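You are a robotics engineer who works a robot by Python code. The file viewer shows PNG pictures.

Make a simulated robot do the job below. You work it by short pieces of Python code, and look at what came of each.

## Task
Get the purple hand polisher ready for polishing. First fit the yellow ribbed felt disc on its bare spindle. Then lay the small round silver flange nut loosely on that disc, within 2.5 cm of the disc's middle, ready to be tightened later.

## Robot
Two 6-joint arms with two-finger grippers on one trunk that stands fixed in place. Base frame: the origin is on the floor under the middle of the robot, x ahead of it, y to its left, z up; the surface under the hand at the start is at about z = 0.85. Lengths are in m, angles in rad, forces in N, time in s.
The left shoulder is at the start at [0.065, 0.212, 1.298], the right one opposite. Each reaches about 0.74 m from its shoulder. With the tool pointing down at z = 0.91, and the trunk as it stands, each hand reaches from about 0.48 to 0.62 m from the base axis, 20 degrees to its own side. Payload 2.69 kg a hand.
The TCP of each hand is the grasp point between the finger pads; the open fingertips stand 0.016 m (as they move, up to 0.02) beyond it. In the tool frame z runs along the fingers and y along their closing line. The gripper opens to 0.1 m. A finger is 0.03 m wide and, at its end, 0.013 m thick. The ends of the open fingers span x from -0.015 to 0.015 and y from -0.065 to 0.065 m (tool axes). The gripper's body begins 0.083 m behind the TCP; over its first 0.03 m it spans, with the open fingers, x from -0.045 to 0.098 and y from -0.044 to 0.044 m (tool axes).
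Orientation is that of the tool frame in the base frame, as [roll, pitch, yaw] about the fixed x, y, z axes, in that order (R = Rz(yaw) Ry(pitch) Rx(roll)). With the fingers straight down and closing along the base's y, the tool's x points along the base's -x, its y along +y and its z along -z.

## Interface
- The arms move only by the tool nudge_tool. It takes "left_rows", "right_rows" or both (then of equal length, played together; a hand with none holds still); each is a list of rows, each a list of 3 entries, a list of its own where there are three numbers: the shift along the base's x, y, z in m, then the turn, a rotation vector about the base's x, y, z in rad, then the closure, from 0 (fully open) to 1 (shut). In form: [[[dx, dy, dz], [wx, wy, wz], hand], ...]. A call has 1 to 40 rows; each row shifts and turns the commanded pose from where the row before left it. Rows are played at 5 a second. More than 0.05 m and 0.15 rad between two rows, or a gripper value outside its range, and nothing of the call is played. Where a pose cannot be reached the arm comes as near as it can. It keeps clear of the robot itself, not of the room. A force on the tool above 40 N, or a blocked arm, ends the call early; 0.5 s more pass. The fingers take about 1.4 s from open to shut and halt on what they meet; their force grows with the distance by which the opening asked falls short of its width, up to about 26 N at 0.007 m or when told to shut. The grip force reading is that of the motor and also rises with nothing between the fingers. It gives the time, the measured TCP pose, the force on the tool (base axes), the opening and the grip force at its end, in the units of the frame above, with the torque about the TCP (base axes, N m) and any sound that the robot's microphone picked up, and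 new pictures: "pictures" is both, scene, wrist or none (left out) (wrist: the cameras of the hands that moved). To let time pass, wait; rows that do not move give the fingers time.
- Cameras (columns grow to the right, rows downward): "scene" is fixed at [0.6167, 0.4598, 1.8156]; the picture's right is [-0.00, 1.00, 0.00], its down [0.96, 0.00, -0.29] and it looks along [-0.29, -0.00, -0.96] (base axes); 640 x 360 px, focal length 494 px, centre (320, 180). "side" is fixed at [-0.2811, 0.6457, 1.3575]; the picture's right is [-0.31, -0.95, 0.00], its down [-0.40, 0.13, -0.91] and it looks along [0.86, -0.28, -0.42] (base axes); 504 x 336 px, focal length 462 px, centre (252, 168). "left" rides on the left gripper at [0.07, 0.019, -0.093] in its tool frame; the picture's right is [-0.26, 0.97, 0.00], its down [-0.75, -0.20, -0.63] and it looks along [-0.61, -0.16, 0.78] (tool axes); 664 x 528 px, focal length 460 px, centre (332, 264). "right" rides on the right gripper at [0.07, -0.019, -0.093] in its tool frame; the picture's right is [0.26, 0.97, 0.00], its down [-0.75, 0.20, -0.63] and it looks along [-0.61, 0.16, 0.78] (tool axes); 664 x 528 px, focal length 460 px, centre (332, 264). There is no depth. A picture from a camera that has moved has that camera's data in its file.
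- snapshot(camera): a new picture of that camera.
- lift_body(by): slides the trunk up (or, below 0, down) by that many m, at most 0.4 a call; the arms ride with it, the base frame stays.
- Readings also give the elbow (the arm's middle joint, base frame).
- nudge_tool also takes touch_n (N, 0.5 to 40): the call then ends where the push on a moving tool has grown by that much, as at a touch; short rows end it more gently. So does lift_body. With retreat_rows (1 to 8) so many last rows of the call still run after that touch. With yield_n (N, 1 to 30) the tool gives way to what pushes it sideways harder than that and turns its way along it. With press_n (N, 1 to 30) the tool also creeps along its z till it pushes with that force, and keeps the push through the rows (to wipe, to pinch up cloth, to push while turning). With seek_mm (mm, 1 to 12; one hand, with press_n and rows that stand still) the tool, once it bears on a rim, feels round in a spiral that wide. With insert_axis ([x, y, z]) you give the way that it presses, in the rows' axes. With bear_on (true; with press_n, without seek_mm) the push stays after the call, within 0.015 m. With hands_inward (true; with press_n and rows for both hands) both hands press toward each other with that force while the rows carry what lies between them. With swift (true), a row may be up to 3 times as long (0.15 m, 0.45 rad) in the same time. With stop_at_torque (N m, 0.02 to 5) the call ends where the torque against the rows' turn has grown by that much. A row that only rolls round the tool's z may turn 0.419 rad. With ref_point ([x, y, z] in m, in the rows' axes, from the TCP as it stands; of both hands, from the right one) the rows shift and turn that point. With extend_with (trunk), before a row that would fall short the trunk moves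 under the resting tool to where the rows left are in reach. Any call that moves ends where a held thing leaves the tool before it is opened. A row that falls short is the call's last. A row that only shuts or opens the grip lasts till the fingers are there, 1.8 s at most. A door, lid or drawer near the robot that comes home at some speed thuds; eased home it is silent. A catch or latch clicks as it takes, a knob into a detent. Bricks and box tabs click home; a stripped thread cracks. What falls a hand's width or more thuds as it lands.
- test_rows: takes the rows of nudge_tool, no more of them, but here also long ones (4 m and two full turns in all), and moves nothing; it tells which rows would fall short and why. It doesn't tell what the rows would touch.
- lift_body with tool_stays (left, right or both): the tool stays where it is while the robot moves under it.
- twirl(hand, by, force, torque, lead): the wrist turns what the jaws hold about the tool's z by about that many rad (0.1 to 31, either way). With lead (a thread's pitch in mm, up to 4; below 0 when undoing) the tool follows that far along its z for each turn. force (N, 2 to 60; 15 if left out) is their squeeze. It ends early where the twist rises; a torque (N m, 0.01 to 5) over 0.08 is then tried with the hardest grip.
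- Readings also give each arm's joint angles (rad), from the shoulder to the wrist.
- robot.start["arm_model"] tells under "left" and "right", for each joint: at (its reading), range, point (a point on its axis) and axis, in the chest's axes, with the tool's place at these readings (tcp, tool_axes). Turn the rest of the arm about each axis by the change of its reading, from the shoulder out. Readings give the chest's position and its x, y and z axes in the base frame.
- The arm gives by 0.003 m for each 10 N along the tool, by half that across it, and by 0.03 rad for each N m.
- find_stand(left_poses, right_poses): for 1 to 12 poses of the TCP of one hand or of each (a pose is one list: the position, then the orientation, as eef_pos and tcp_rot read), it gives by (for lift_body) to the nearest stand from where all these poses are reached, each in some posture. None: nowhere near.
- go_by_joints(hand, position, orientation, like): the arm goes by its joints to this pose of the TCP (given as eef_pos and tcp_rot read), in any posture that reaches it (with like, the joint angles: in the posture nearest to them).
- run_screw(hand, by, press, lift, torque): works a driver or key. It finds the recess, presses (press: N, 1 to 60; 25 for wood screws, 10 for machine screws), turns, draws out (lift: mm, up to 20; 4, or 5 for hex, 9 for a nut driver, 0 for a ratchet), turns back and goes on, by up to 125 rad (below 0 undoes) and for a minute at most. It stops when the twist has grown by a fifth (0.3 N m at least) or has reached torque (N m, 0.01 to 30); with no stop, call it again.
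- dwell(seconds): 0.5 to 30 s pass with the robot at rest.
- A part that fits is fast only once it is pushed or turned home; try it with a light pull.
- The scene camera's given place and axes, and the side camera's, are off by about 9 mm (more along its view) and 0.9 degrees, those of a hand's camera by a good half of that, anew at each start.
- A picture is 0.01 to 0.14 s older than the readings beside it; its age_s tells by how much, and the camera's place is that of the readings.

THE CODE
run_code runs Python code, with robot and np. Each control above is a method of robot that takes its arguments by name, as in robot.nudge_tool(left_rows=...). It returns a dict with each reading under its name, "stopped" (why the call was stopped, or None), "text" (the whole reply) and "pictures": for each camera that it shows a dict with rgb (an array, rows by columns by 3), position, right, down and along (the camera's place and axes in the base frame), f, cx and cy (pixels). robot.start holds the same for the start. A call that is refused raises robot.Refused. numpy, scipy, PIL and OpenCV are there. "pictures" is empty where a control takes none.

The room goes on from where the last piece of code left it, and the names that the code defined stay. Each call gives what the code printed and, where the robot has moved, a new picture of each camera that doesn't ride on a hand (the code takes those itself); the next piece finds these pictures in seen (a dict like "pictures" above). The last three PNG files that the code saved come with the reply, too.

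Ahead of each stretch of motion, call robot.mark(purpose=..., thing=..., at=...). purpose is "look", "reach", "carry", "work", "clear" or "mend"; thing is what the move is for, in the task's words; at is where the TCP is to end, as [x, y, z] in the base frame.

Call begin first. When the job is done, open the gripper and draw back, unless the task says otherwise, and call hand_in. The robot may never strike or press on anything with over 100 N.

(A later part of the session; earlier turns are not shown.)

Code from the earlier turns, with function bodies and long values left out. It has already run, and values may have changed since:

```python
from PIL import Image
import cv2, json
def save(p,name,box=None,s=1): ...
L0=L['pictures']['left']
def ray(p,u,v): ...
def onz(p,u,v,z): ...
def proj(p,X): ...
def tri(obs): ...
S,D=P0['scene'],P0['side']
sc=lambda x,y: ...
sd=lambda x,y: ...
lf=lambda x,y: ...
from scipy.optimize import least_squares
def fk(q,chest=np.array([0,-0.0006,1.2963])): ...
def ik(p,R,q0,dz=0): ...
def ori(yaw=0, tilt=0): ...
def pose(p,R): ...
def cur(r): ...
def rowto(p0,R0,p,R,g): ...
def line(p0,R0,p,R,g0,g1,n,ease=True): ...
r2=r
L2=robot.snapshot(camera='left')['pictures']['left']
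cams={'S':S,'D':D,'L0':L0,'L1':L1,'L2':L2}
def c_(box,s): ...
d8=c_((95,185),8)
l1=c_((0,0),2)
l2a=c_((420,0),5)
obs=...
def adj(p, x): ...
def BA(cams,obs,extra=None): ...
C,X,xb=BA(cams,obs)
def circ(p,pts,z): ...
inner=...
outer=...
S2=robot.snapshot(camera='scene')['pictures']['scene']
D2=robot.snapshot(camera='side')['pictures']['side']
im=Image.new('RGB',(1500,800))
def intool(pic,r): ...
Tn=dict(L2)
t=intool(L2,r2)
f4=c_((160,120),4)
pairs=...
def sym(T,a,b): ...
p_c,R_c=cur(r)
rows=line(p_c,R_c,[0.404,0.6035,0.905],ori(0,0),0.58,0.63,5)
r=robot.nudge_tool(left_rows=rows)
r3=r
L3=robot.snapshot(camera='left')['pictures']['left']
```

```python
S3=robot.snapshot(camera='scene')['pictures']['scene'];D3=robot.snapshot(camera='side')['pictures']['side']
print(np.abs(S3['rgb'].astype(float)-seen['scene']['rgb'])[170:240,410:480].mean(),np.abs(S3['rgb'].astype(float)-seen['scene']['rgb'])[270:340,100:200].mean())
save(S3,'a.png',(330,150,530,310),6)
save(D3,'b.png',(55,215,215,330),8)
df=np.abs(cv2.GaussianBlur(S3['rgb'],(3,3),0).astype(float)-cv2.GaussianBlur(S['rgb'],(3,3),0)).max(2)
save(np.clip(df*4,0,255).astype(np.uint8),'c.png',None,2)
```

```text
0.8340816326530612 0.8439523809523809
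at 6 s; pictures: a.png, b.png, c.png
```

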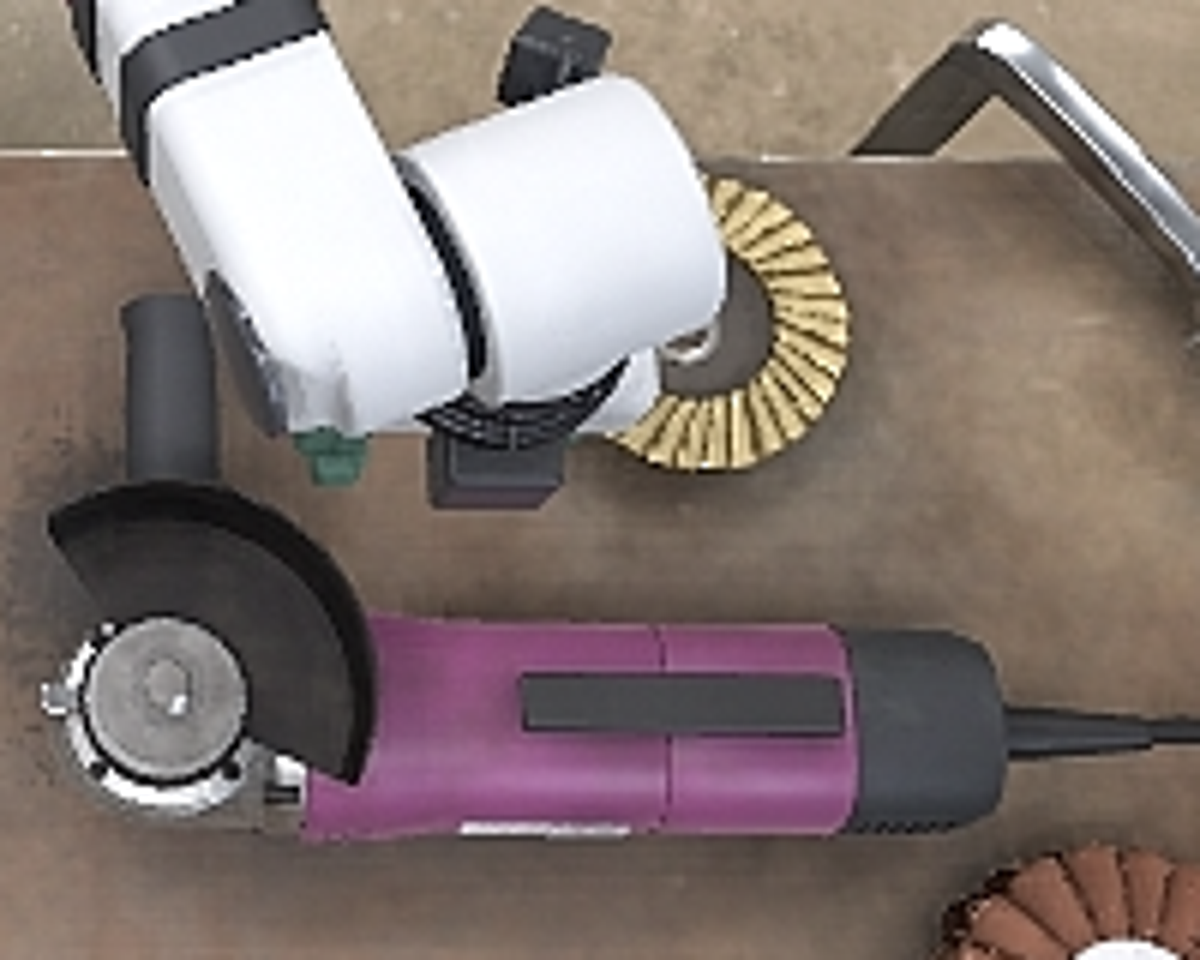

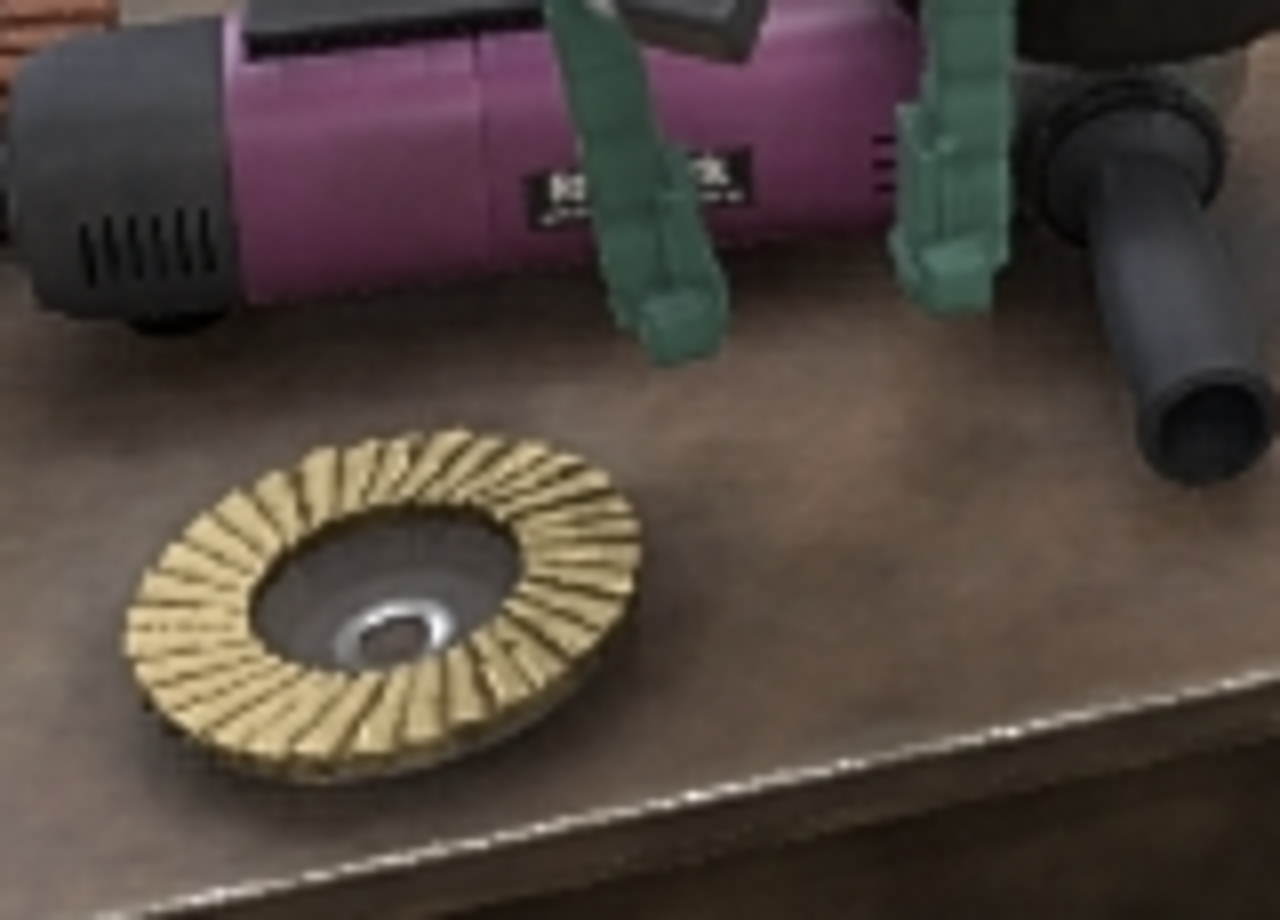

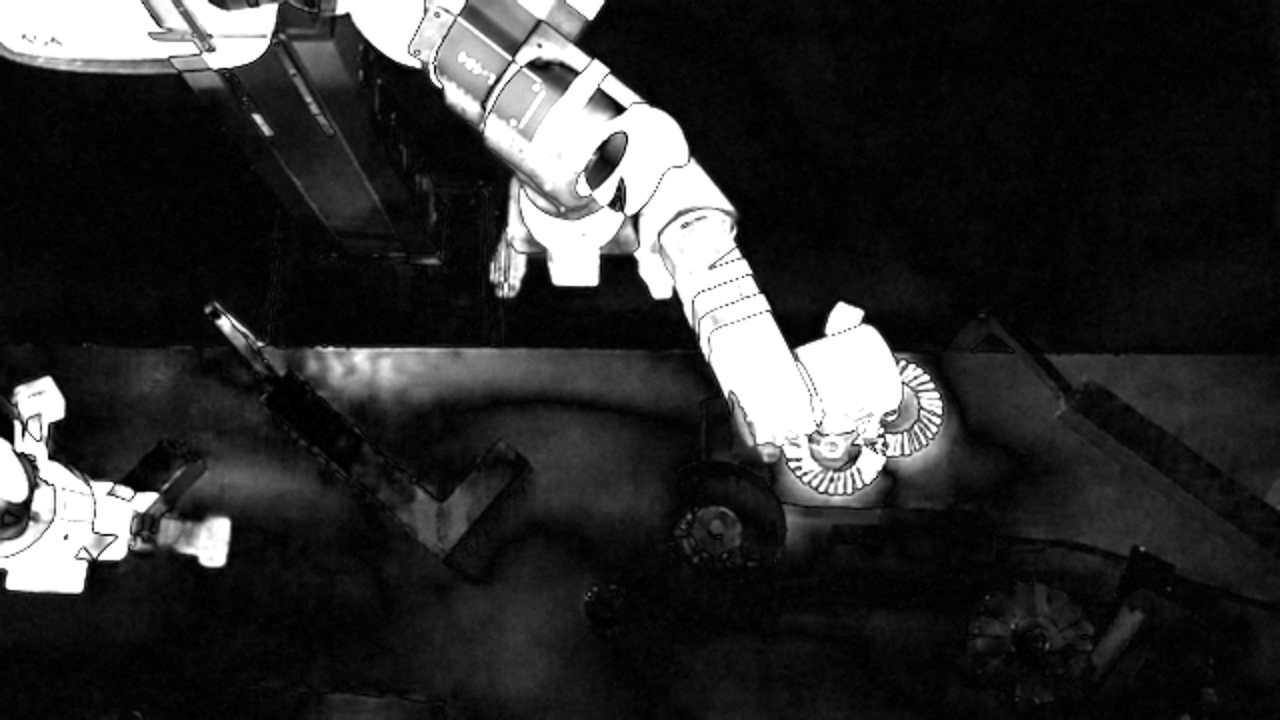

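```python
cams['L3']=L3
d8b=c_((55,215),8); s6=c_((330,150),6); l3=c_((260,0),4)
obs['v1']={'L2':f4(1040,585),'L3':l1(579,679),'D':d8(611,378)}
obs['v3']={'L2':f4(1050,655),'L3':l1(569,732)}
obs['v1']={'L2':f4(1040,585),'L3':l1(579,679),'D':d8(607,430)}
obs['v3']={'L2':f4(1050,655),'L3':l1(569,732),'D':d8(611,378)}
obs['hole2']={'S':s6(683,328),'D':d8b(393,636)}
reads={'L0':robot.start,'L2':r2,'L3':r3}
pairsB={'near':(f4(215,750),f4(1152,568)),'far':(f4(357,990),f4(1186,845)),'onear':(l1(272,650),l1(1087,487)),'ofar':(l1(362,764),l1(1086,641)),'tip':(f4(372,390),f4(992,255))}
def symfast(T,a,b):
    o1,d1=ray(T,*a);o2,d2=ray(T,*b);m=np.array([1,-1,1]);o1=o1*m;d1=d1*m
    A=np.zeros((3,3));bb=np.zeros(3)
    for o,d in((o1,d1),(o2,d2)):M=np.eye(3)-np.outer(d,d);A+=M;bb+=M@o
    X=np.linalg.solve(A,bb);return X,proj(T,X)-b
piv=[(robot.start,c_((230,90),8)(292,92),c_((230,90),8)(626,62)),(r2,c_((150,160),8)(135,181),c_((150,160),8)(460,137))]
def extra(x,C,X):
    T=adj(Tn,x[12:18]);res=[];Q={}
    for k,(a,b) in pairsB.items():
        Q[k],e=symfast(T,a,b);res+=[e[1]/0.6]
    res+=[(Q['near'][0]+Q['far'][0])/0.001,(Q['onear'][0]+Q['ofar'][0])/0.001,(Q['tip'][1]-0.021)/0.0006]
    # pivots seen by the side camera: same point of the tool at two poses
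    ob=[]
    for rr,a,b in piv:
        t=intool(C['D'],rr);ob.append((t,*a))
        t2=dict(t)
        for k in('position','right','down','along'):t2[k]=t[k]*[1,-1,1]
        ob.append((t2,*b))
    A=np.zeros((3,3));bb=np.zeros(3)
    for p,u,v in ob:
        o,d=ray(p,u,v);M=np.eye(3)-np.outer(d,d);A+=M;bb+=M@o
    Pv=np.linalg.solve(A,bb)
    for p,u,v in ob: res+=list((proj(p,Pv)-[u,v])/0.8)
    extra.Q=Q;extra.Pv=Pv
    return res
C,X,xb=BA(cams,obs,extra)
print({k:np.round(v,4) for k,v in extra.Q.items()},extra.Pv)
inner3=[l3(*a) for a in [(1200,63),(1245,140),(1293,188),(1356,227),(1426,245),(1503,247)]]
outer3=[l3(*a) for a in [(807,8),(835,140),(885,295),(963,396),(1054,469),(1162,520),(1275,562),(1405,553)]]
outS=[s6(*a) for a in [(730,178),(790,208),(835,270),(850,335),(825,405),(770,455),(700,470),(630,452)]]
outD=[d8b(*a) for a in [(125,640),(165,550),(245,490),(320,448),(460,430),(560,450),(640,530),(625,600),(540,690),(400,748),(270,757),(170,715)]]
for z in (0.86,0.863,0.866,0.869):
    print(z,'L3 out',circ(C['L3'],outer3,z),'S',circ(C['S'],outS,z),'D',circ(C['D'],outD,z),'L2out',circ(C['L2'],outer,z),'L2in',circ(C['L2'],inner,z))
```

```text
nut [0.5578 0.4169 0.8545] [0.0023 0.0012 0.0033] {'S': [0.0, 0.1], 'D': [-0.1, 0.1], 'L0': [0.2, 0.3], 'L1': [0.2, 0.3], 'L2': [-0.5, -0.5]}
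nh1 [0.5452 0.4246 0.856 ] [0.0022 0.0012 0.0033] {'S': [-0.1, -0.2], 'L0': [0.2, 0.3], 'L1': [-0.4, 0.1], 'L2': [0.3, -0.2]}
nh2 [0.5655 0.4287 0.856 ] [0.0023 0.0012 0.0034] {'S': [0.0, 0.1], 'L0': [0.2, -0.0], 'L1': [0.0, -0.3], 'L2': [-0.3, 0.2]}
spin [0.4943 0.5153 0.9427] [0.0021 0.0008 0.003 ] {'S': [-0.0, -0.0], 'D': [0.2, -0.2], 'L2': [0.1, -0.2]}
flange [0.495  0.516  0.9253] [0.0021 0.0009 0.003 ] {'S': [-0.0, -0.0], 'D': [0.1, 0.4], 'L2': [0.1, 0.3]}
hole [0.4018 0.6378 0.8523] [0.002  0.0009 0.0032] {'S': [-0.1, 0.0], 'D': [-0.0, -0.0], 'L2': [0.0, -0.0]}
hend [0.3628 0.5241 0.8667] [0.0019 0.0008 0.0031] {'D': [-0.3, 0.0], 'L0': [-0.2, -0.7], 'L2': [-0.1, 0.4]}
guard [0.5236 0.57   0.9451] [0.0022 0.0009 0.003 ] {'S': [-0.1, 0.0], 'L2': [0.1, -0.0]}
t1 [0.4023 0.3149 0.8879] [0.002  0.0012 0.0032] {'S': [0.2, 0.0], 'D': [0.2, 0.1], 'L0': [0.5, 0.3], 'L1': [-0.4, -0.1]}
t2 [0.4264 0.3445 0.8883] [0.002  0.0011 0.0032] {'S': [-0.0, -0.2], 'D': [0.5, 0.4], 'L0': [-0.4, 0.2], 'L1': [0.8, 0.3]}
t3 [0.5208 0.2669 0.8866] [0.0023 0.0015 0.0033] {'S': [-0.1, 0.1], 'D': [-0.3, -0.6], 'L0': [-0.4, -0.5], 'L1': [0.1, -0.3]}
p1 [0.6436 0.272  0.8581] [0.0026 0.0018 0.0036] {'S': [0.1, 0.0], 'D': [-0.1, 0.2], 'L0': [-0.3, 0.1], 'L1': [-0.0, 0.2]}
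v1 [0.4682 0.5678 0.8704] [0.0025 0.0009 0.0033] {'L2': [-0.0, -0.1], 'L3': [0.2, -0.2], 'D': [0.3, -0.3]}
v3 [0.4676 0.567  0.8844] [0.0025 0.0008 0.0032] {'L2': [-0.3, -0.2], 'L3': [0.1, 0.2], 'D': [-0.2, -0.0]}
hole2 [0.3641 0.6956 0.852 ] [0.0022 0.0011 0.0032] {'S': [0.0, 0.0], 'D': [0.0, 0.0]}
[[-0.0038 -0.003   0.0045  0.0079 -0.0067  0.0024]
 [-0.0028 -0.0023 -0.0056  0.0022 -0.0014 -0.004 ]
 [-0.0017  0.0004  0.0007  0.0047  0.0002 -0.0011]] 17.739726904269105
{'near': array([ 0.0101,  0.0246, -0.0227]), 'far': array([-0.01  ,  0.0244, -0.0229]), 'onear': array([ 0.011,  0.042, -0.024]), 'ofar': array([-0.0112,  0.0428, -0.0229]), 'tip': array([0.0093, 0.021 , 0.0117])} [ 0.01242869  0.03206744 -0.07427313]
0.86 L3 out (array([0.3652, 0.7001]), np.float64(0.0519), np.float64(0.00037)) S (array([0.3625, 0.6971]), np.float64(0.0512), np.float64(0.00034)) D (array([0.3711, 0.6956]), np.float64(0.0511), np.float64(0.00075)) L2out (array([0.4055, 0.6395]), np.float64(0.0511), np.float64(0.0003)) L2in (array([0.4049, 0.6402]), np.float64(0.0282), np.float64(0.00013))
0.863 L3 out (array([0.3645, 0.6983]), np.float64(0.0508), np.float64(0.00036)) S (array([0.3633, 0.6963]), np.float64(0.051), np.float64(0.00034)) D (array([0.3672, 0.6953]), np.float64(0.0508), np.float64(0.00075)) L2out (array([0.404 , 0.6383]), np.float64(0.0503), np.float64(0.0003)) L2in (array([0.4034, 0.639 ]), np.float64(0.0278), np.float64(0.00013))
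0.866 L3 out (array([0.3639, 0.6966]), np.float64(0.0496), np.float64(0.00035)) S (array([0.3641, 0.6955]), np.float64(0.0509), np.float64(0.00034)) D (array([0.3633, 0.695 ]), np.float64(0.0505), np.float64(0.00074)) L2out (array([0.4026, 0.6371]), np.float64(0.0495), np.float64(0.0003)) L2in (array([0.402 , 0.6378]), np.float64(0.0274), np.float64(0.00012))
0.869 L3 out (array([0.3633, 0.6949]), np.float64(0.0485), np.float64(0.00034)) S (array([0.3649, 0.6948]), np.float64(0.0507), np.float64(0.00033)) D (array([0.3594, 0.6947]), np.float64(0.0502), np.float64(0.00074)) L2out (array([0.4011, 0.636 ]), np.float64(0.0487), np.float64(0.00029)) L2in (array([0.4005, 0.6366]), np.float64(0.0269), np.float64(0.00012))
at 6 s; pictures: none, as the robot has not moved
```

```python
p_c,R_c=cur(r);qn=np.array(r['left_joint angles'])
dc=np.array([0.364,0.696,0])
for yaw in (0,-15,-30):
    Rg=ori(yaw,0);pg=dc-0.0375*Rg[:,1];pg[2]=0.872
    print(yaw,np.round(pg,4),robot.test_rows(left_rows=[rowto(p_c,R_c,pg,Rg,0.63)])['text'])
    for dz in(-0.11,-0.14,-0.17):
        q,e=ik(pg,Rg,qn,dz);print('   ',dz,np.round(q,2),round(e,4))
```

```text
0 [0.364  0.6585 0.872 ] left hand would fall short: row 1 (row 1: the arm is stretched; short by 0.013 m and 0.0 rad; the last pose is in reach with the trunk moved by -0.05 m; with extend_with the robot looks for a place from which the rows are in reach)
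    -0.11 [ 0.71  1.05  0.    0.39  0.79 -1.49 -0.75] 0.0045
    -0.14 [ 0.76  1.08  0.    0.39  0.77 -1.56 -0.75] 0.0006
    -0.17 [ 0.67  1.14  0.    0.62  0.86 -1.69 -0.65] 0.0
-15 [0.3543 0.6598 0.872 ] left hand would fall short: row 1 (row 1: the arm is stretched; short by 0.003 m and 0.0 rad; the last pose is in reach with the trunk moved by -0.05 m; with extend_with the robot looks for a place from which the rows are in reach)
    -0.11 [ 0.69  1.06  0.    0.39  0.81 -1.5  -1.02] 0.0016
    -0.14 [ 0.6   1.12  0.    0.63  0.9  -1.62 -0.91] 0.0
    -0.17 [ 0.57  1.18  0.    0.74  0.95 -1.71 -0.85] 0.0
-30 [0.3452 0.6635 0.872 ] every row is in reach
    -0.11 [ 0.67  1.07  0.    0.4   0.83 -1.5  -1.3 ] 0.0006
    -0.14 [ 0.54  1.14  0.    0.68  0.94 -1.63 -1.16] 0.0
    -0.17 [ 0.52  1.2   0.    0.78  1.   -1.7  -1.1 ] 0.0
at 6 s; pictures: scene, side
```

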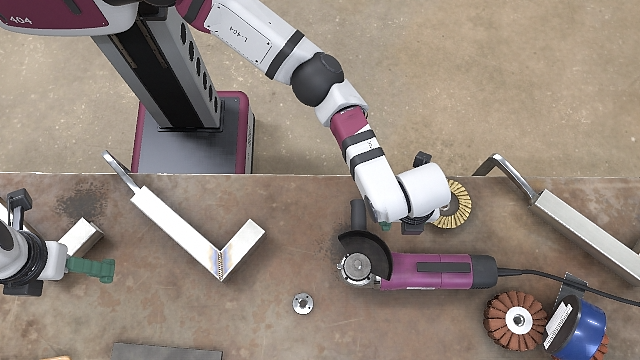

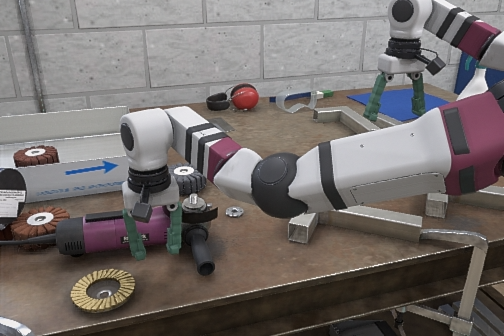

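```python
Rg=ori(-30,0);pg=dc-0.0375*Rg[:,1];pg[2]=0.905
robot.mark(purpose='reach',thing='yellow ribbed felt disc',at=[float(pg[0]),float(pg[1]),0.875])
rows=line(p_c,R_c,pg,Rg,0.63,0.63,6)
print(robot.test_rows(left_rows=rows)['text'])
r=robot.nudge_tool(left_rows=rows)
print(r['text'])
r4=r
L4=robot.snapshot(camera='left')['pictures']['left']
D4=robot.snapshot(camera='side')['pictures']['side']
save(L4,'a.png',None,2)
save(L4,'b.png',(260,0,640,300),4)
save(D4,'c.png',(55,215,215,330),8)
```

```text
every row is in reach
t: 7.8
left_eef_pos: [0.347, 0.6642, 0.9031]
left_tcp_rot: [-3.139, -0.001, 2.618]
left_wrist_force: [1.0, -0.2, 0.3]
left_torque: [-0.02, 0.03, 0.01]
left_width: 0.0368
left_finger_force: 0.2
left_joint angles: [0.543, 1.141, 0.0, 0.679, 0.941, -1.63, -1.157]
left_elbow: [0.2032, 0.4619, 1.1111]
right_eef_pos: [0.5226, 0.0708, 1.0615]
right_tcp_rot: [3.141, 0.0, 3.14]
right_wrist_force: [-0.9, -0.3, 0.0]
right_torque: [-0.02, -0.03, 0.01]
right_width: 0.0999
right_finger_force: 0.1
right_joint angles: [1.574, -0.106, 0.0, 0.536, -2.841, 1.97, -2.597]
right_elbow: [0.3512, -0.0916, 1.2005]
left joints allow a turn about the tool's z of: [1.745, -4.189]
trunk travel left (down, up): [-0.745, 0.195]
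chest position: [0.0007, 0.001, 1.1879]
chest axes: [[1.0, 0.0001, -0.0003], [-0.0001, 1.0, -0.0003], [0.0003, 0.0003, 1.0]]
at 8 s; pictures: scene, side, a.png, b.png, c.png
```

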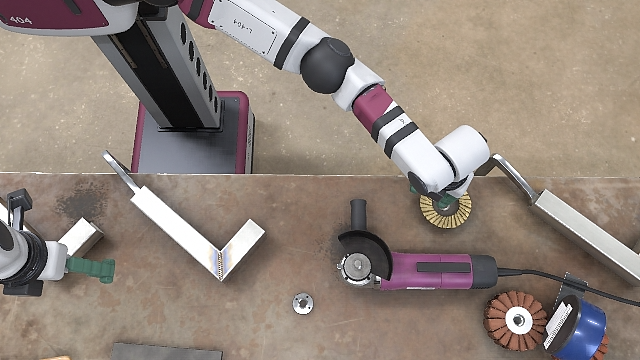

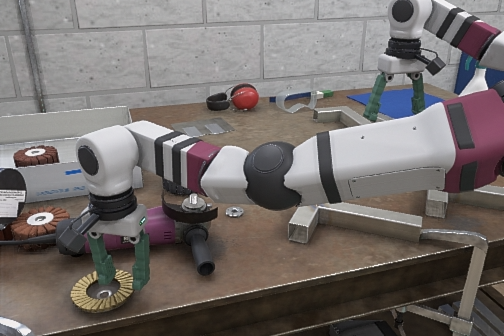

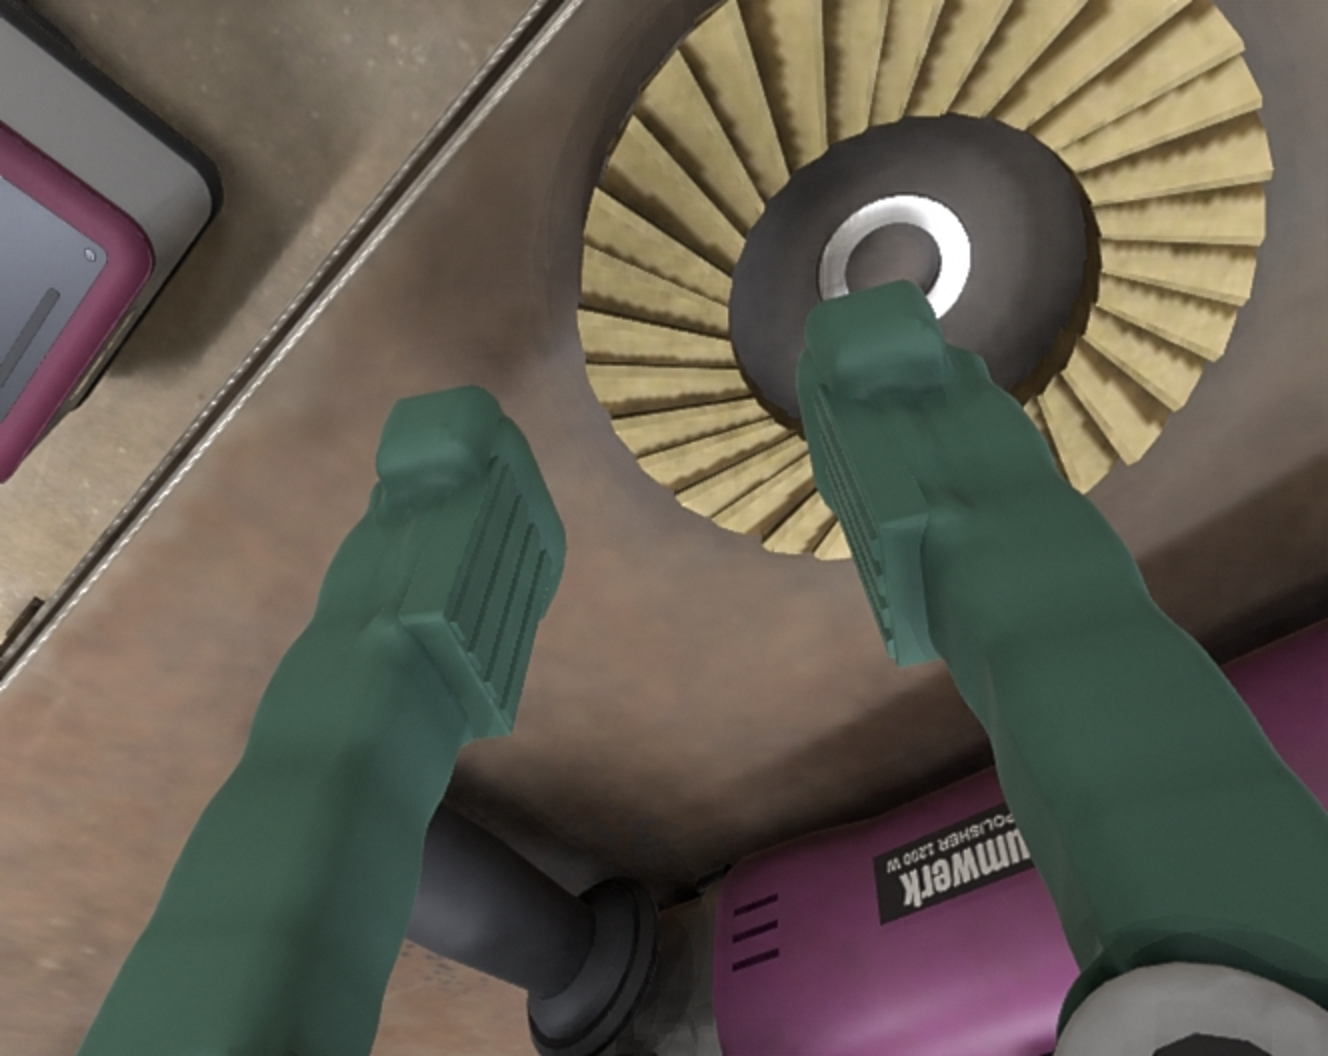

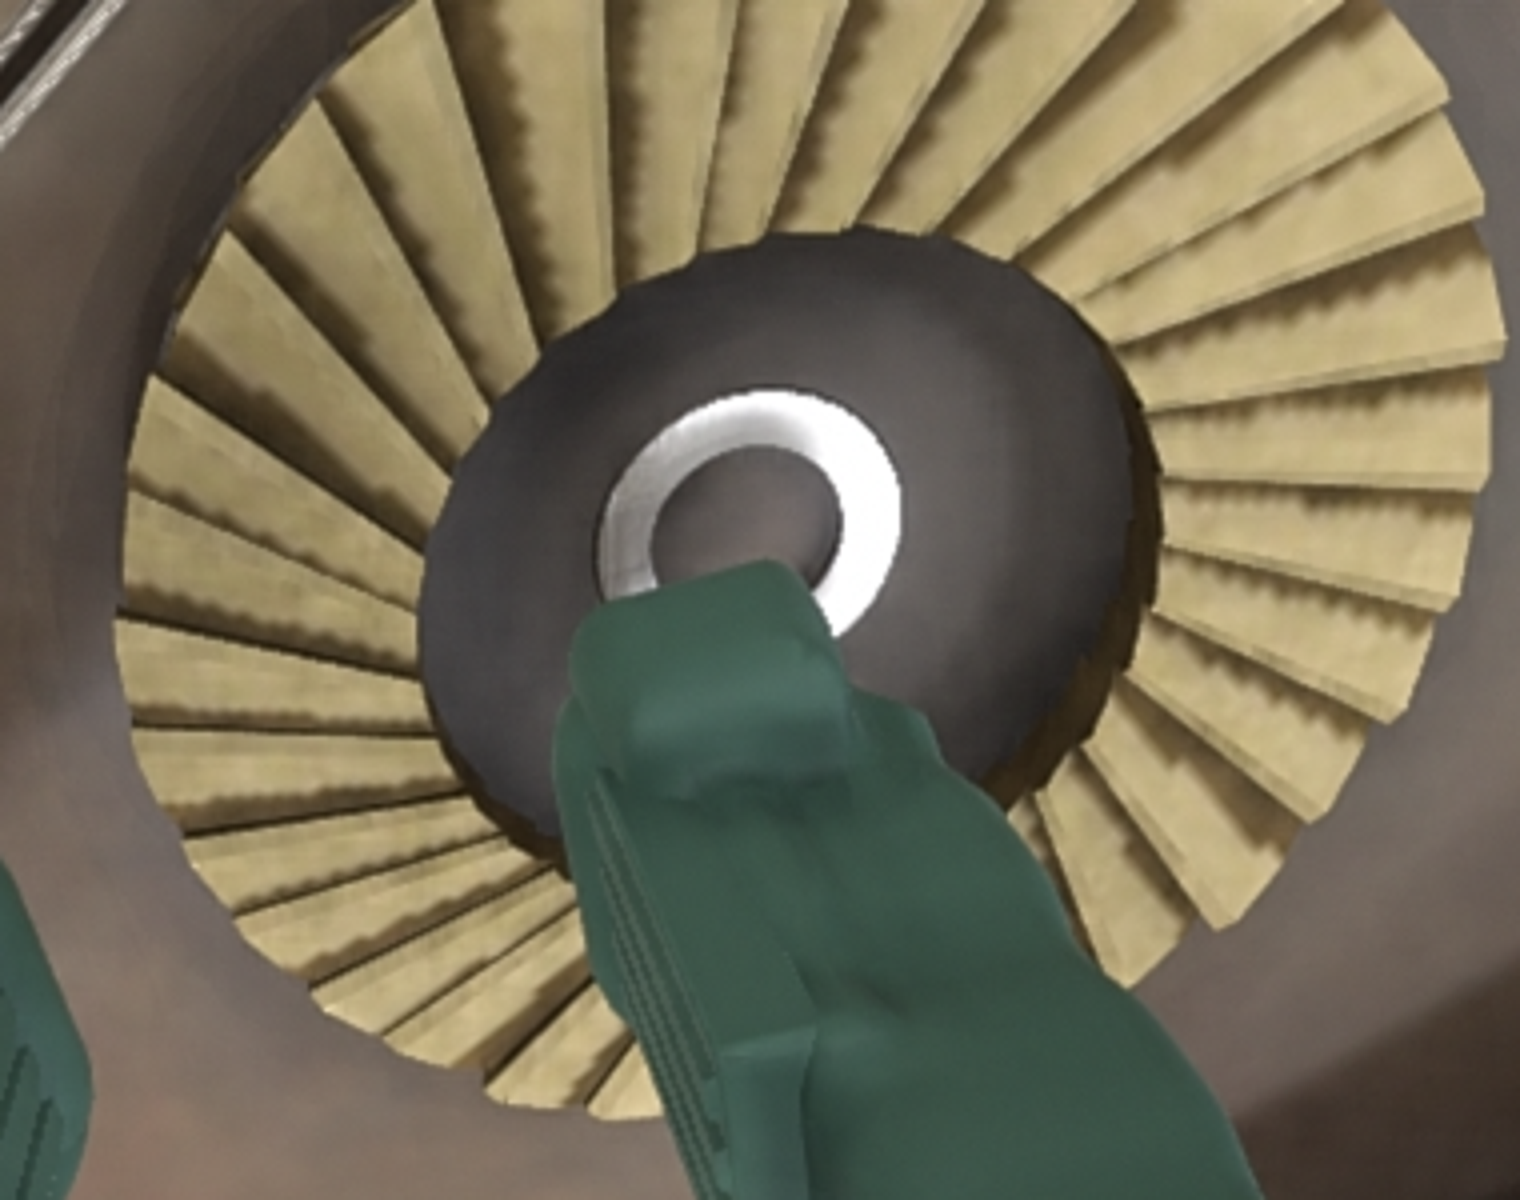

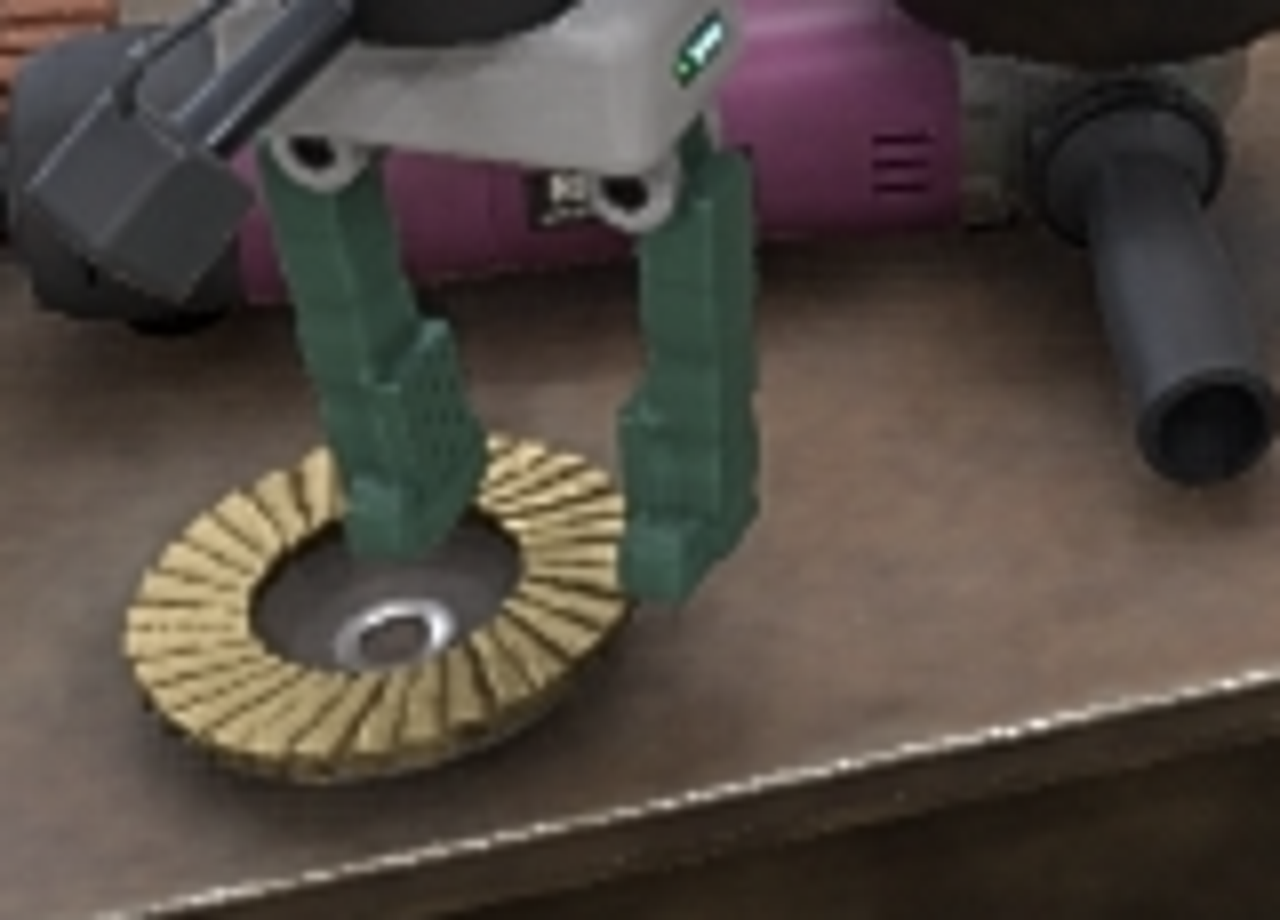

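```python
cams['L4']=L4
obs['hole2']['L4']=l3(749,536)
obs['v1']['L4']=l1(735,913);obs['v3']['L4']=l1(733,968)
piv.append((r4,d8b(313,152),d8b(625,193)))
C,X,xb=BA(cams,obs,extra)
print({k:np.round(v,4) for k,v in extra.Q.items()},extra.Pv)
outer4=[l3(*a) for a in [(317,98),(230,230),(152,375),(128,488),(115,620),(133,728),(186,838),(234,917),(310,990),(383,1037),(485,1102),(587,1115),(1122,988),(1218,930),(1310,823),(1390,723),(1450,610),(1483,490),(1505,352),(1482,213),(1447,100)]]
inner4=[l3(*a) for a in [(540,352),(490,410),(450,478),(421,553),(417,680),(437,735),(468,795),(505,832),(1036,793),(1080,745),(1120,677),(1152,610),(1164,545),(1163,478),(1145,410),(1110,345),(1072,298),(1015,262),(937,233),(857,226),(768,235),(697,255),(617,297)]]
ring4=[l3(*a) for a in [(598,560),(625,465),(700,405),(780,389),(865,420),(901,510),(880,590),(840,635)]]
hole4=[l3(*a) for a in [(651,550),(680,480),(760,444),(825,470),(844,525),(820,585)]]
pT,RT=cur(r4)
def tl(c,z): return np.round(RT.T@(np.r_[c,z]-pT),4)
for z in (0.862,0.864,0.866,0.868):
    a=circ(C['L4'],outer4,z);b=circ(C['L4'],inner4,z)
    print(z,'out',a,tl(a[0],z),'in',b,tl(b[0],z))
for z in (0.848,0.85,0.852,0.854):
    a=circ(C['L4'],ring4,z);b=circ(C['L4'],hole4,z)
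    print(z,'ring',a,tl(a[0],z),'hole',b,tl(b[0],z))
```

```text
nut [0.5582 0.4178 0.8543] [0.0017 0.0011 0.0032] {'S': [0.0, 0.1], 'D': [-0.2, 0.2], 'L0': [0.2, 0.3], 'L1': [0.2, 0.3], 'L2': [-0.6, -0.4]}
nh1 [0.5456 0.4255 0.8558] [0.0017 0.0011 0.0032] {'S': [-0.1, -0.2], 'L0': [0.2, 0.3], 'L1': [-0.3, 0.0], 'L2': [0.2, -0.1]}
nh2 [0.5658 0.4297 0.8558] [0.0017 0.0011 0.0032] {'S': [0.0, 0.1], 'L0': [0.2, -0.0], 'L1': [0.1, -0.3], 'L2': [-0.3, 0.2]}
spin [0.4945 0.516  0.9427] [0.0016 0.0007 0.0029] {'S': [-0.0, -0.0], 'D': [0.2, -0.1], 'L2': [0.2, -0.1]}
flange [0.4952 0.5168 0.9253] [0.0016 0.0008 0.0029] {'S': [-0.1, -0.1], 'D': [0.1, 0.4], 'L2': [0.1, 0.3]}
hole [0.4019 0.6384 0.8528] [0.0014 0.0008 0.003 ] {'S': [-0.2, -0.0], 'D': [0.1, 0.1], 'L2': [0.2, 0.1]}
hend [0.363  0.5248 0.8671] [0.0014 0.0007 0.003 ] {'D': [-0.2, 0.1], 'L0': [-0.1, -0.7], 'L2': [-0.1, 0.4]}
guard [0.5238 0.5707 0.9452] [0.0016 0.0008 0.0029] {'S': [-0.1, 0.0], 'L2': [0.1, -0.0]}
t1 [0.4027 0.3157 0.8878] [0.0016 0.0011 0.0031] {'S': [0.2, -0.0], 'D': [0.3, 0.1], 'L0': [0.6, 0.3], 'L1': [-0.3, -0.1]}
t2 [0.4268 0.3452 0.8882] [0.0016 0.001  0.0031] {'S': [-0.0, -0.2], 'D': [0.6, 0.4], 'L0': [-0.4, 0.2], 'L1': [0.9, 0.3]}
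t3 [0.5212 0.2677 0.8863] [0.0018 0.0014 0.0032] {'S': [-0.1, 0.1], 'D': [-0.3, -0.5], 'L0': [-0.4, -0.5], 'L1': [0.0, -0.3]}
p1 [0.644  0.2729 0.8576] [0.0021 0.0016 0.0035] {'S': [0.1, 0.0], 'D': [-0.3, 0.2], 'L0': [-0.4, 0.1], 'L1': [-0.2, 0.2]}
v1 [0.4661 0.5686 0.8731] [0.0015 0.0008 0.003 ] {'L2': [-0.0, -0.2], 'L3': [0.3, -0.2], 'D': [0.4, -0.7], 'L4': [-0.0, -0.2]}
v3 [0.4652 0.5678 0.8871] [0.0014 0.0007 0.0029] {'L2': [-0.2, -0.5], 'L3': [-0.1, 0.3], 'D': [-0.1, -0.3], 'L4': [0.2, -0.1]}
hole2 [0.3644 0.6966 0.8527] [0.0014 0.0008 0.003 ] {'S': [0.2, 0.1], 'D': [-0.1, 0.1], 'L4': [-0.1, 0.1]}
[[-0.0045 -0.0029  0.0043  0.0077 -0.0053  0.0014]
 [-0.0047 -0.003  -0.0045  0.0013 -0.0002 -0.0027]
 [-0.0019  0.0007  0.0011  0.0057  0.0021 -0.0012]] 21.5278832435207
{'near': array([ 0.0102,  0.0244, -0.0229]), 'far': array([-0.01  ,  0.0243, -0.0231]), 'onear': array([ 0.0109,  0.0418, -0.0242]), 'ofar': array([-0.0113,  0.0426, -0.0229]), 'tip': array([0.0092, 0.0209, 0.0115])} [ 0.00835109  0.0321192  -0.07274932]
0.862 out (array([0.3673, 0.6956]), np.float64(0.0513), np.float64(0.00049)) [-0.0019  0.0374  0.041 ] in (array([0.3669, 0.6958]), np.float64(0.0283), np.float64(0.00014)) [-0.0015  0.0374  0.041 ]
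0.864 out (array([0.3662, 0.6959]), np.float64(0.0505), np.float64(0.00048)) [-0.0008  0.0372  0.039 ] in (array([0.3658, 0.6961]), np.float64(0.0279), np.float64(0.00014)) [-0.0004  0.0371  0.039 ]
0.866 out (array([0.3651, 0.6961]), np.float64(0.0498), np.float64(0.00047)) [0.0002 0.0368 0.037 ] in (array([0.3648, 0.6963]), np.float64(0.0275), np.float64(0.00014)) [0.0006 0.0368 0.037 ]
0.868 out (array([0.364 , 0.6964]), np.float64(0.049), np.float64(0.00046)) [0.0013 0.0365 0.035 ] in (array([0.3637, 0.6966]), np.float64(0.027), np.float64(0.00013)) [0.0017 0.0365 0.035 ]
0.848 ring (array([0.367 , 0.6959]), np.float64(0.0125), np.float64(9e-05)) [-0.0015  0.0376  0.055 ] hole (array([0.3668, 0.6959]), np.float64(0.0079), np.float64(2e-05)) [-0.0014  0.0375  0.055 ]
0.85 ring (array([0.366 , 0.6961]), np.float64(0.0124), np.float64(9e-05)) [-0.0006  0.0373  0.053 ] hole (array([0.3658, 0.6961]), np.float64(0.0078), np.float64(2e-05)) [-0.0004  0.0372  0.053 ]
0.852 ring (array([0.365 , 0.6964]), np.float64(0.0122), np.float64(9e-05)) [0.0005 0.037  0.051 ] hole (array([0.3648, 0.6964]), np.float64(0.0077), np.float64(2e-05)) [0.0006 0.0369 0.051 ]
0.854 ring (array([0.3641, 0.6966]), np.float64(0.012), np.float64(9e-05)) [0.0013 0.0367 0.049 ] hole (array([0.3639, 0.6966]), np.float64(0.0076), np.float64(2e-05)) [0.0015 0.0366 0.049 ]
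at 8 s; pictures: none, as the robot has not moved
```

```python
im=L4['rgb'].astype(float)
g=np.clip((im/255)**0.55*330,0,255).astype(np.uint8)
save(g,'a.png',(355,45,565,225),7)
g=np.clip((L2['rgb']/255)**0.55*330,0,255).astype(np.uint8)
save(g,'b.png',(485,25,645,175),8)
wb2=[l2a(*a) for a in [(1030,340),(1035,430),(1005,520),(975,590),(925,650),(870,705),(800,755),(735,785),(660,803),(590,800)]]
wb4=[l3(*a) for a in [(1128,420),(1130,520),(1108,600),(1075,670),(1040,730),(985,780)]]
for z in (0.856,0.858,0.86,0.862,0.864):
    print(z,np.round([np.linalg.norm(onz(C['L2'],*a,z)[:2]-X['hole'][:2]) for a in wb2],4),np.round([np.linalg.norm(onz(C['L4'],*a,z)[:2]-X['hole2'][:2]) for a in wb4],4))
```

```text
0.856 [0.0288 0.0298 0.03   0.0311 0.031  0.0314 0.0315 0.0313 0.0307 0.0294] [0.0283 0.0288 0.0291 0.0296 0.0307 0.0307]
0.858 [0.0279 0.0287 0.0287 0.0296 0.0295 0.0299 0.0301 0.03   0.0295 0.0284] [0.0278 0.028  0.0281 0.0284 0.0293 0.0293]
0.86 [0.0271 0.0276 0.0274 0.0282 0.028  0.0284 0.0287 0.0286 0.0283 0.0274] [0.0273 0.0272 0.027  0.0272 0.028  0.0279]
0.862 [0.0263 0.0265 0.0261 0.0268 0.0266 0.0269 0.0272 0.0273 0.0271 0.0265] [0.0268 0.0264 0.026  0.026  0.0267 0.0265]
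0.864 [0.0256 0.0255 0.0249 0.0254 0.0251 0.0254 0.0258 0.026  0.026  0.0256] [0.0263 0.0256 0.025  0.0248 0.0254 0.0251]
at 8 s; pictures: a.png, b.png
```

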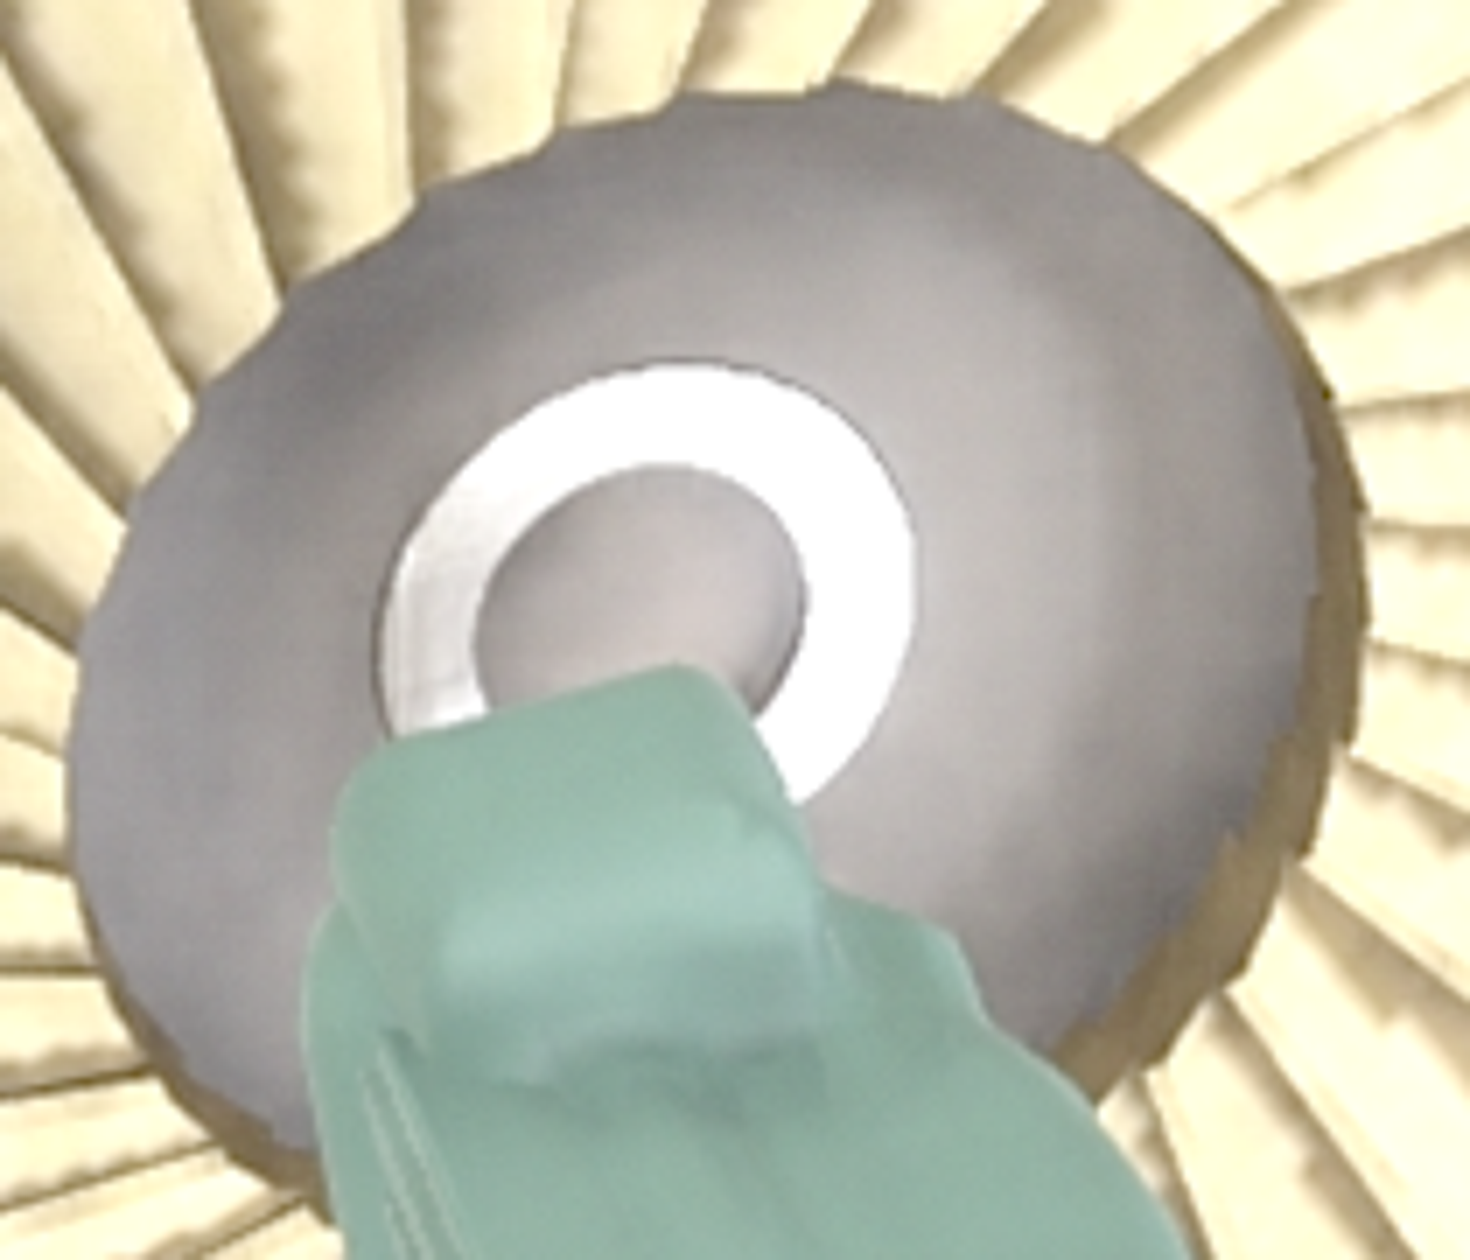

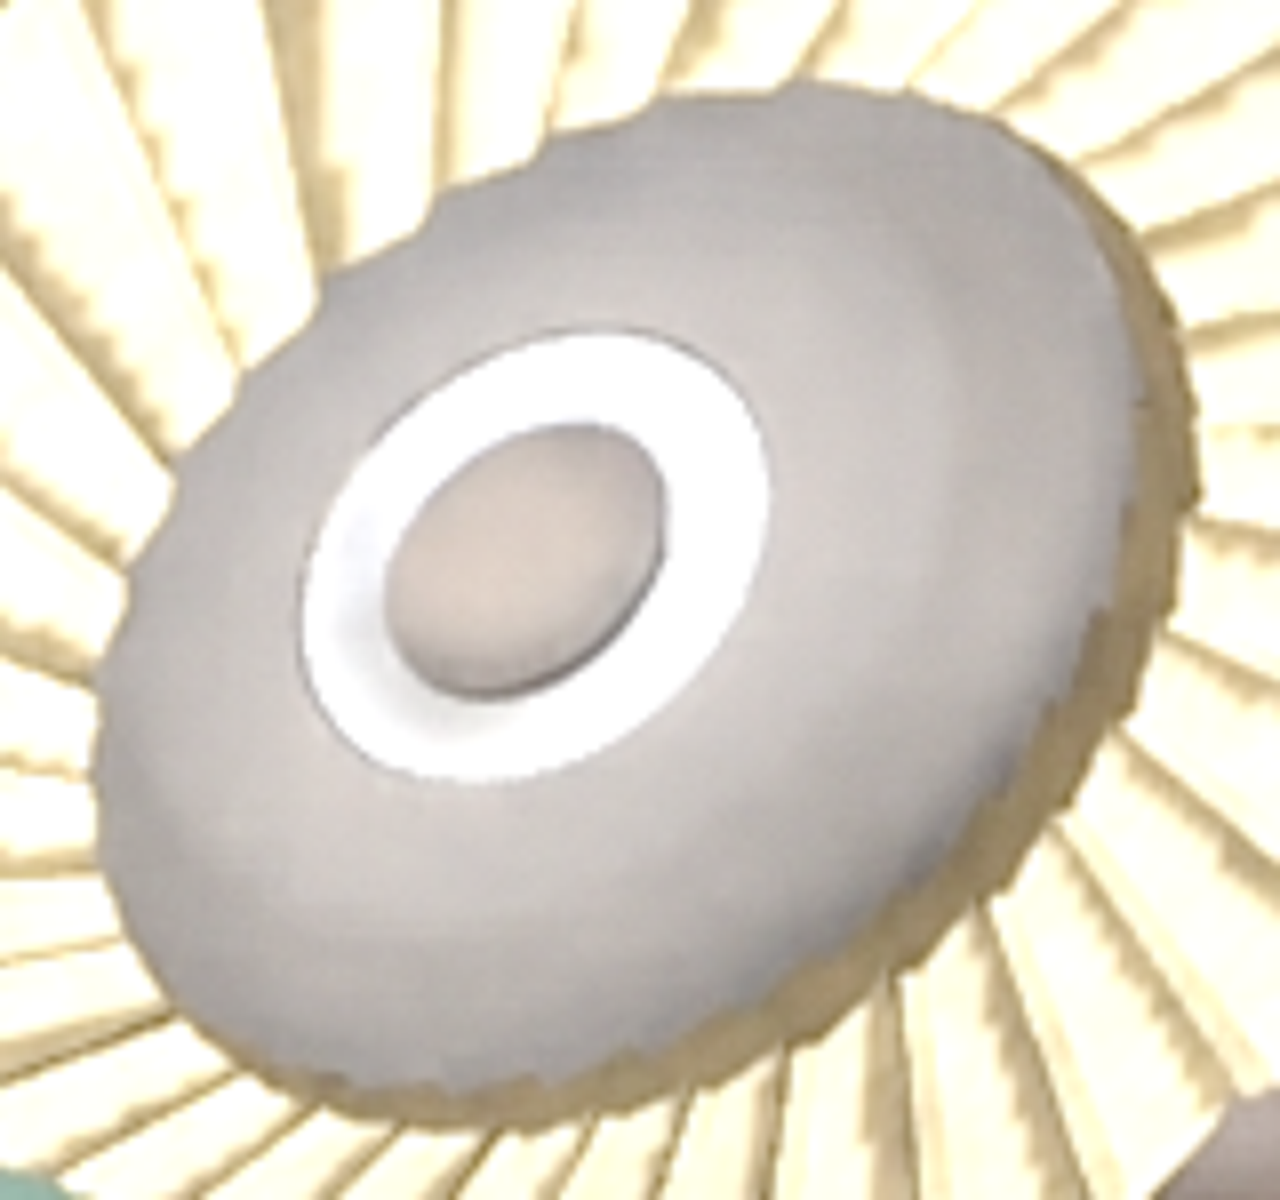

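```python
def onx(T,uv,x):
    o,d=ray(T,*uv);return np.round(o+d*(x-o[0])/d[0],4)
for rr,pts in((r4,[(628,598),(683,603),(352,555),(405,560)]),(r3,[(650,362),(715,355),(925,315),(992,310)])):
    t=intool(C['D'],rr)
    for x in(0.012,0.015,0.017): print(x,[onx(t,d8b(*a),x).tolist() for a in pts])
Tc=adj(Tn,xb[12:18]);print(Tc['position'])
for k,(a,b) in pairs.items(): print('  ',k,*sym(Tc,np.array(a),np.array(b)))
for a,b in (((163,480),(1215,238)),((255,450),(1085,255))): print(sym(Tc,np.array(l1(*a)),np.array(l1(*b))))
t=intool(C['D'],r4)
im=np.array(Image.fromarray(D4['rgb']).crop((85,245,160,305)).resize((1200,960),Image.BICUBIC))
for sy in(1,-1):
    for x in (0.015,-0.015):
        pts=[((proj(t,np.array([x,sy*y,z]))-[85,245])*16).astype(int) for y,z in((0.0184,0.02),(0.0314,0.02),(0.0314,0.005),(0.0184,0.005))]
        cv2.polylines(im,[np.array(pts)],True,(255,0,0) if x>0 else (0,0,255),1)
save(im,'a.png')
```

```text
0.012 [[0.012, -0.0239, 0.0209], [0.012, -0.0356, 0.0202], [0.012, 0.0354, 0.0204], [0.012, 0.0238, 0.0197]]
0.015 [[0.015, -0.0256, 0.0182], [0.015, -0.0372, 0.0174], [0.015, 0.0333, 0.0177], [0.015, 0.0218, 0.017]]
0.017 [[0.017, -0.0267, 0.0164], [0.017, -0.0383, 0.0156], [0.017, 0.0319, 0.0159], [0.017, 0.0204, 0.0152]]
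0.012 [[0.012, 0.0345, 0.0184], [0.012, 0.021, 0.0196], [0.012, -0.0239, 0.019], [0.012, -0.0384, 0.0208]]
0.015 [[0.015, 0.0346, 0.0163], [0.015, 0.0212, 0.0175], [0.015, -0.0236, 0.0169], [0.015, -0.038, 0.0187]]
0.017 [[0.017, 0.0346, 0.0149], [0.017, 0.0212, 0.0161], [0.017, -0.0234, 0.0155], [0.017, -0.0378, 0.0173]]
[ 0.0693308   0.01683582 -0.09256393]
   padtop_near [ 0.0101  0.0244 -0.0229] [ 0.1  0.3 -0.1 -0.3]
   padtop_far [-0.01    0.0243 -0.0231] [-0.  -0.2  0.   0.2]
   padback_near [ 0.0105  0.029  -0.0227] [ 0.1  0.5 -0.1 -0.5]
   open_near [ 0.0109  0.0418 -0.0242] [-0.1 -0.7  0.1  0.6]
   open_far [-0.0113  0.0426 -0.0229] [ 0.   0.3 -0.  -0.2]
   open_back [ 0.0107  0.0463 -0.0249] [ 0.2  0.8 -0.1 -0.7]
   rib_end [0.0104 0.0229 0.0047] [ 0.1  0.6 -0.1 -0.6]
   lug_in [0.0169 0.0242 0.0121] [ 0.1  0.5 -0.1 -0.5]
   lug_out [0.0172 0.0359 0.0129] [ 0.2  0.7 -0.1 -0.6]
   tipfar [-0.0102  0.021   0.0098] [ 0.5  2.6 -0.5 -2.5]
   tipnear [0.0092 0.0209 0.0115] [ 0.2  0.7 -0.2 -0.7]
(array([0.017 , 0.0656, 0.0063]), array([ 0.2,  1. , -0.2, -0.8]))
(array([0.0174, 0.0526, 0.0083]), array([ 0. ,  0.2, -0. , -0.1]))
at 8 s; pictures: a.png
```

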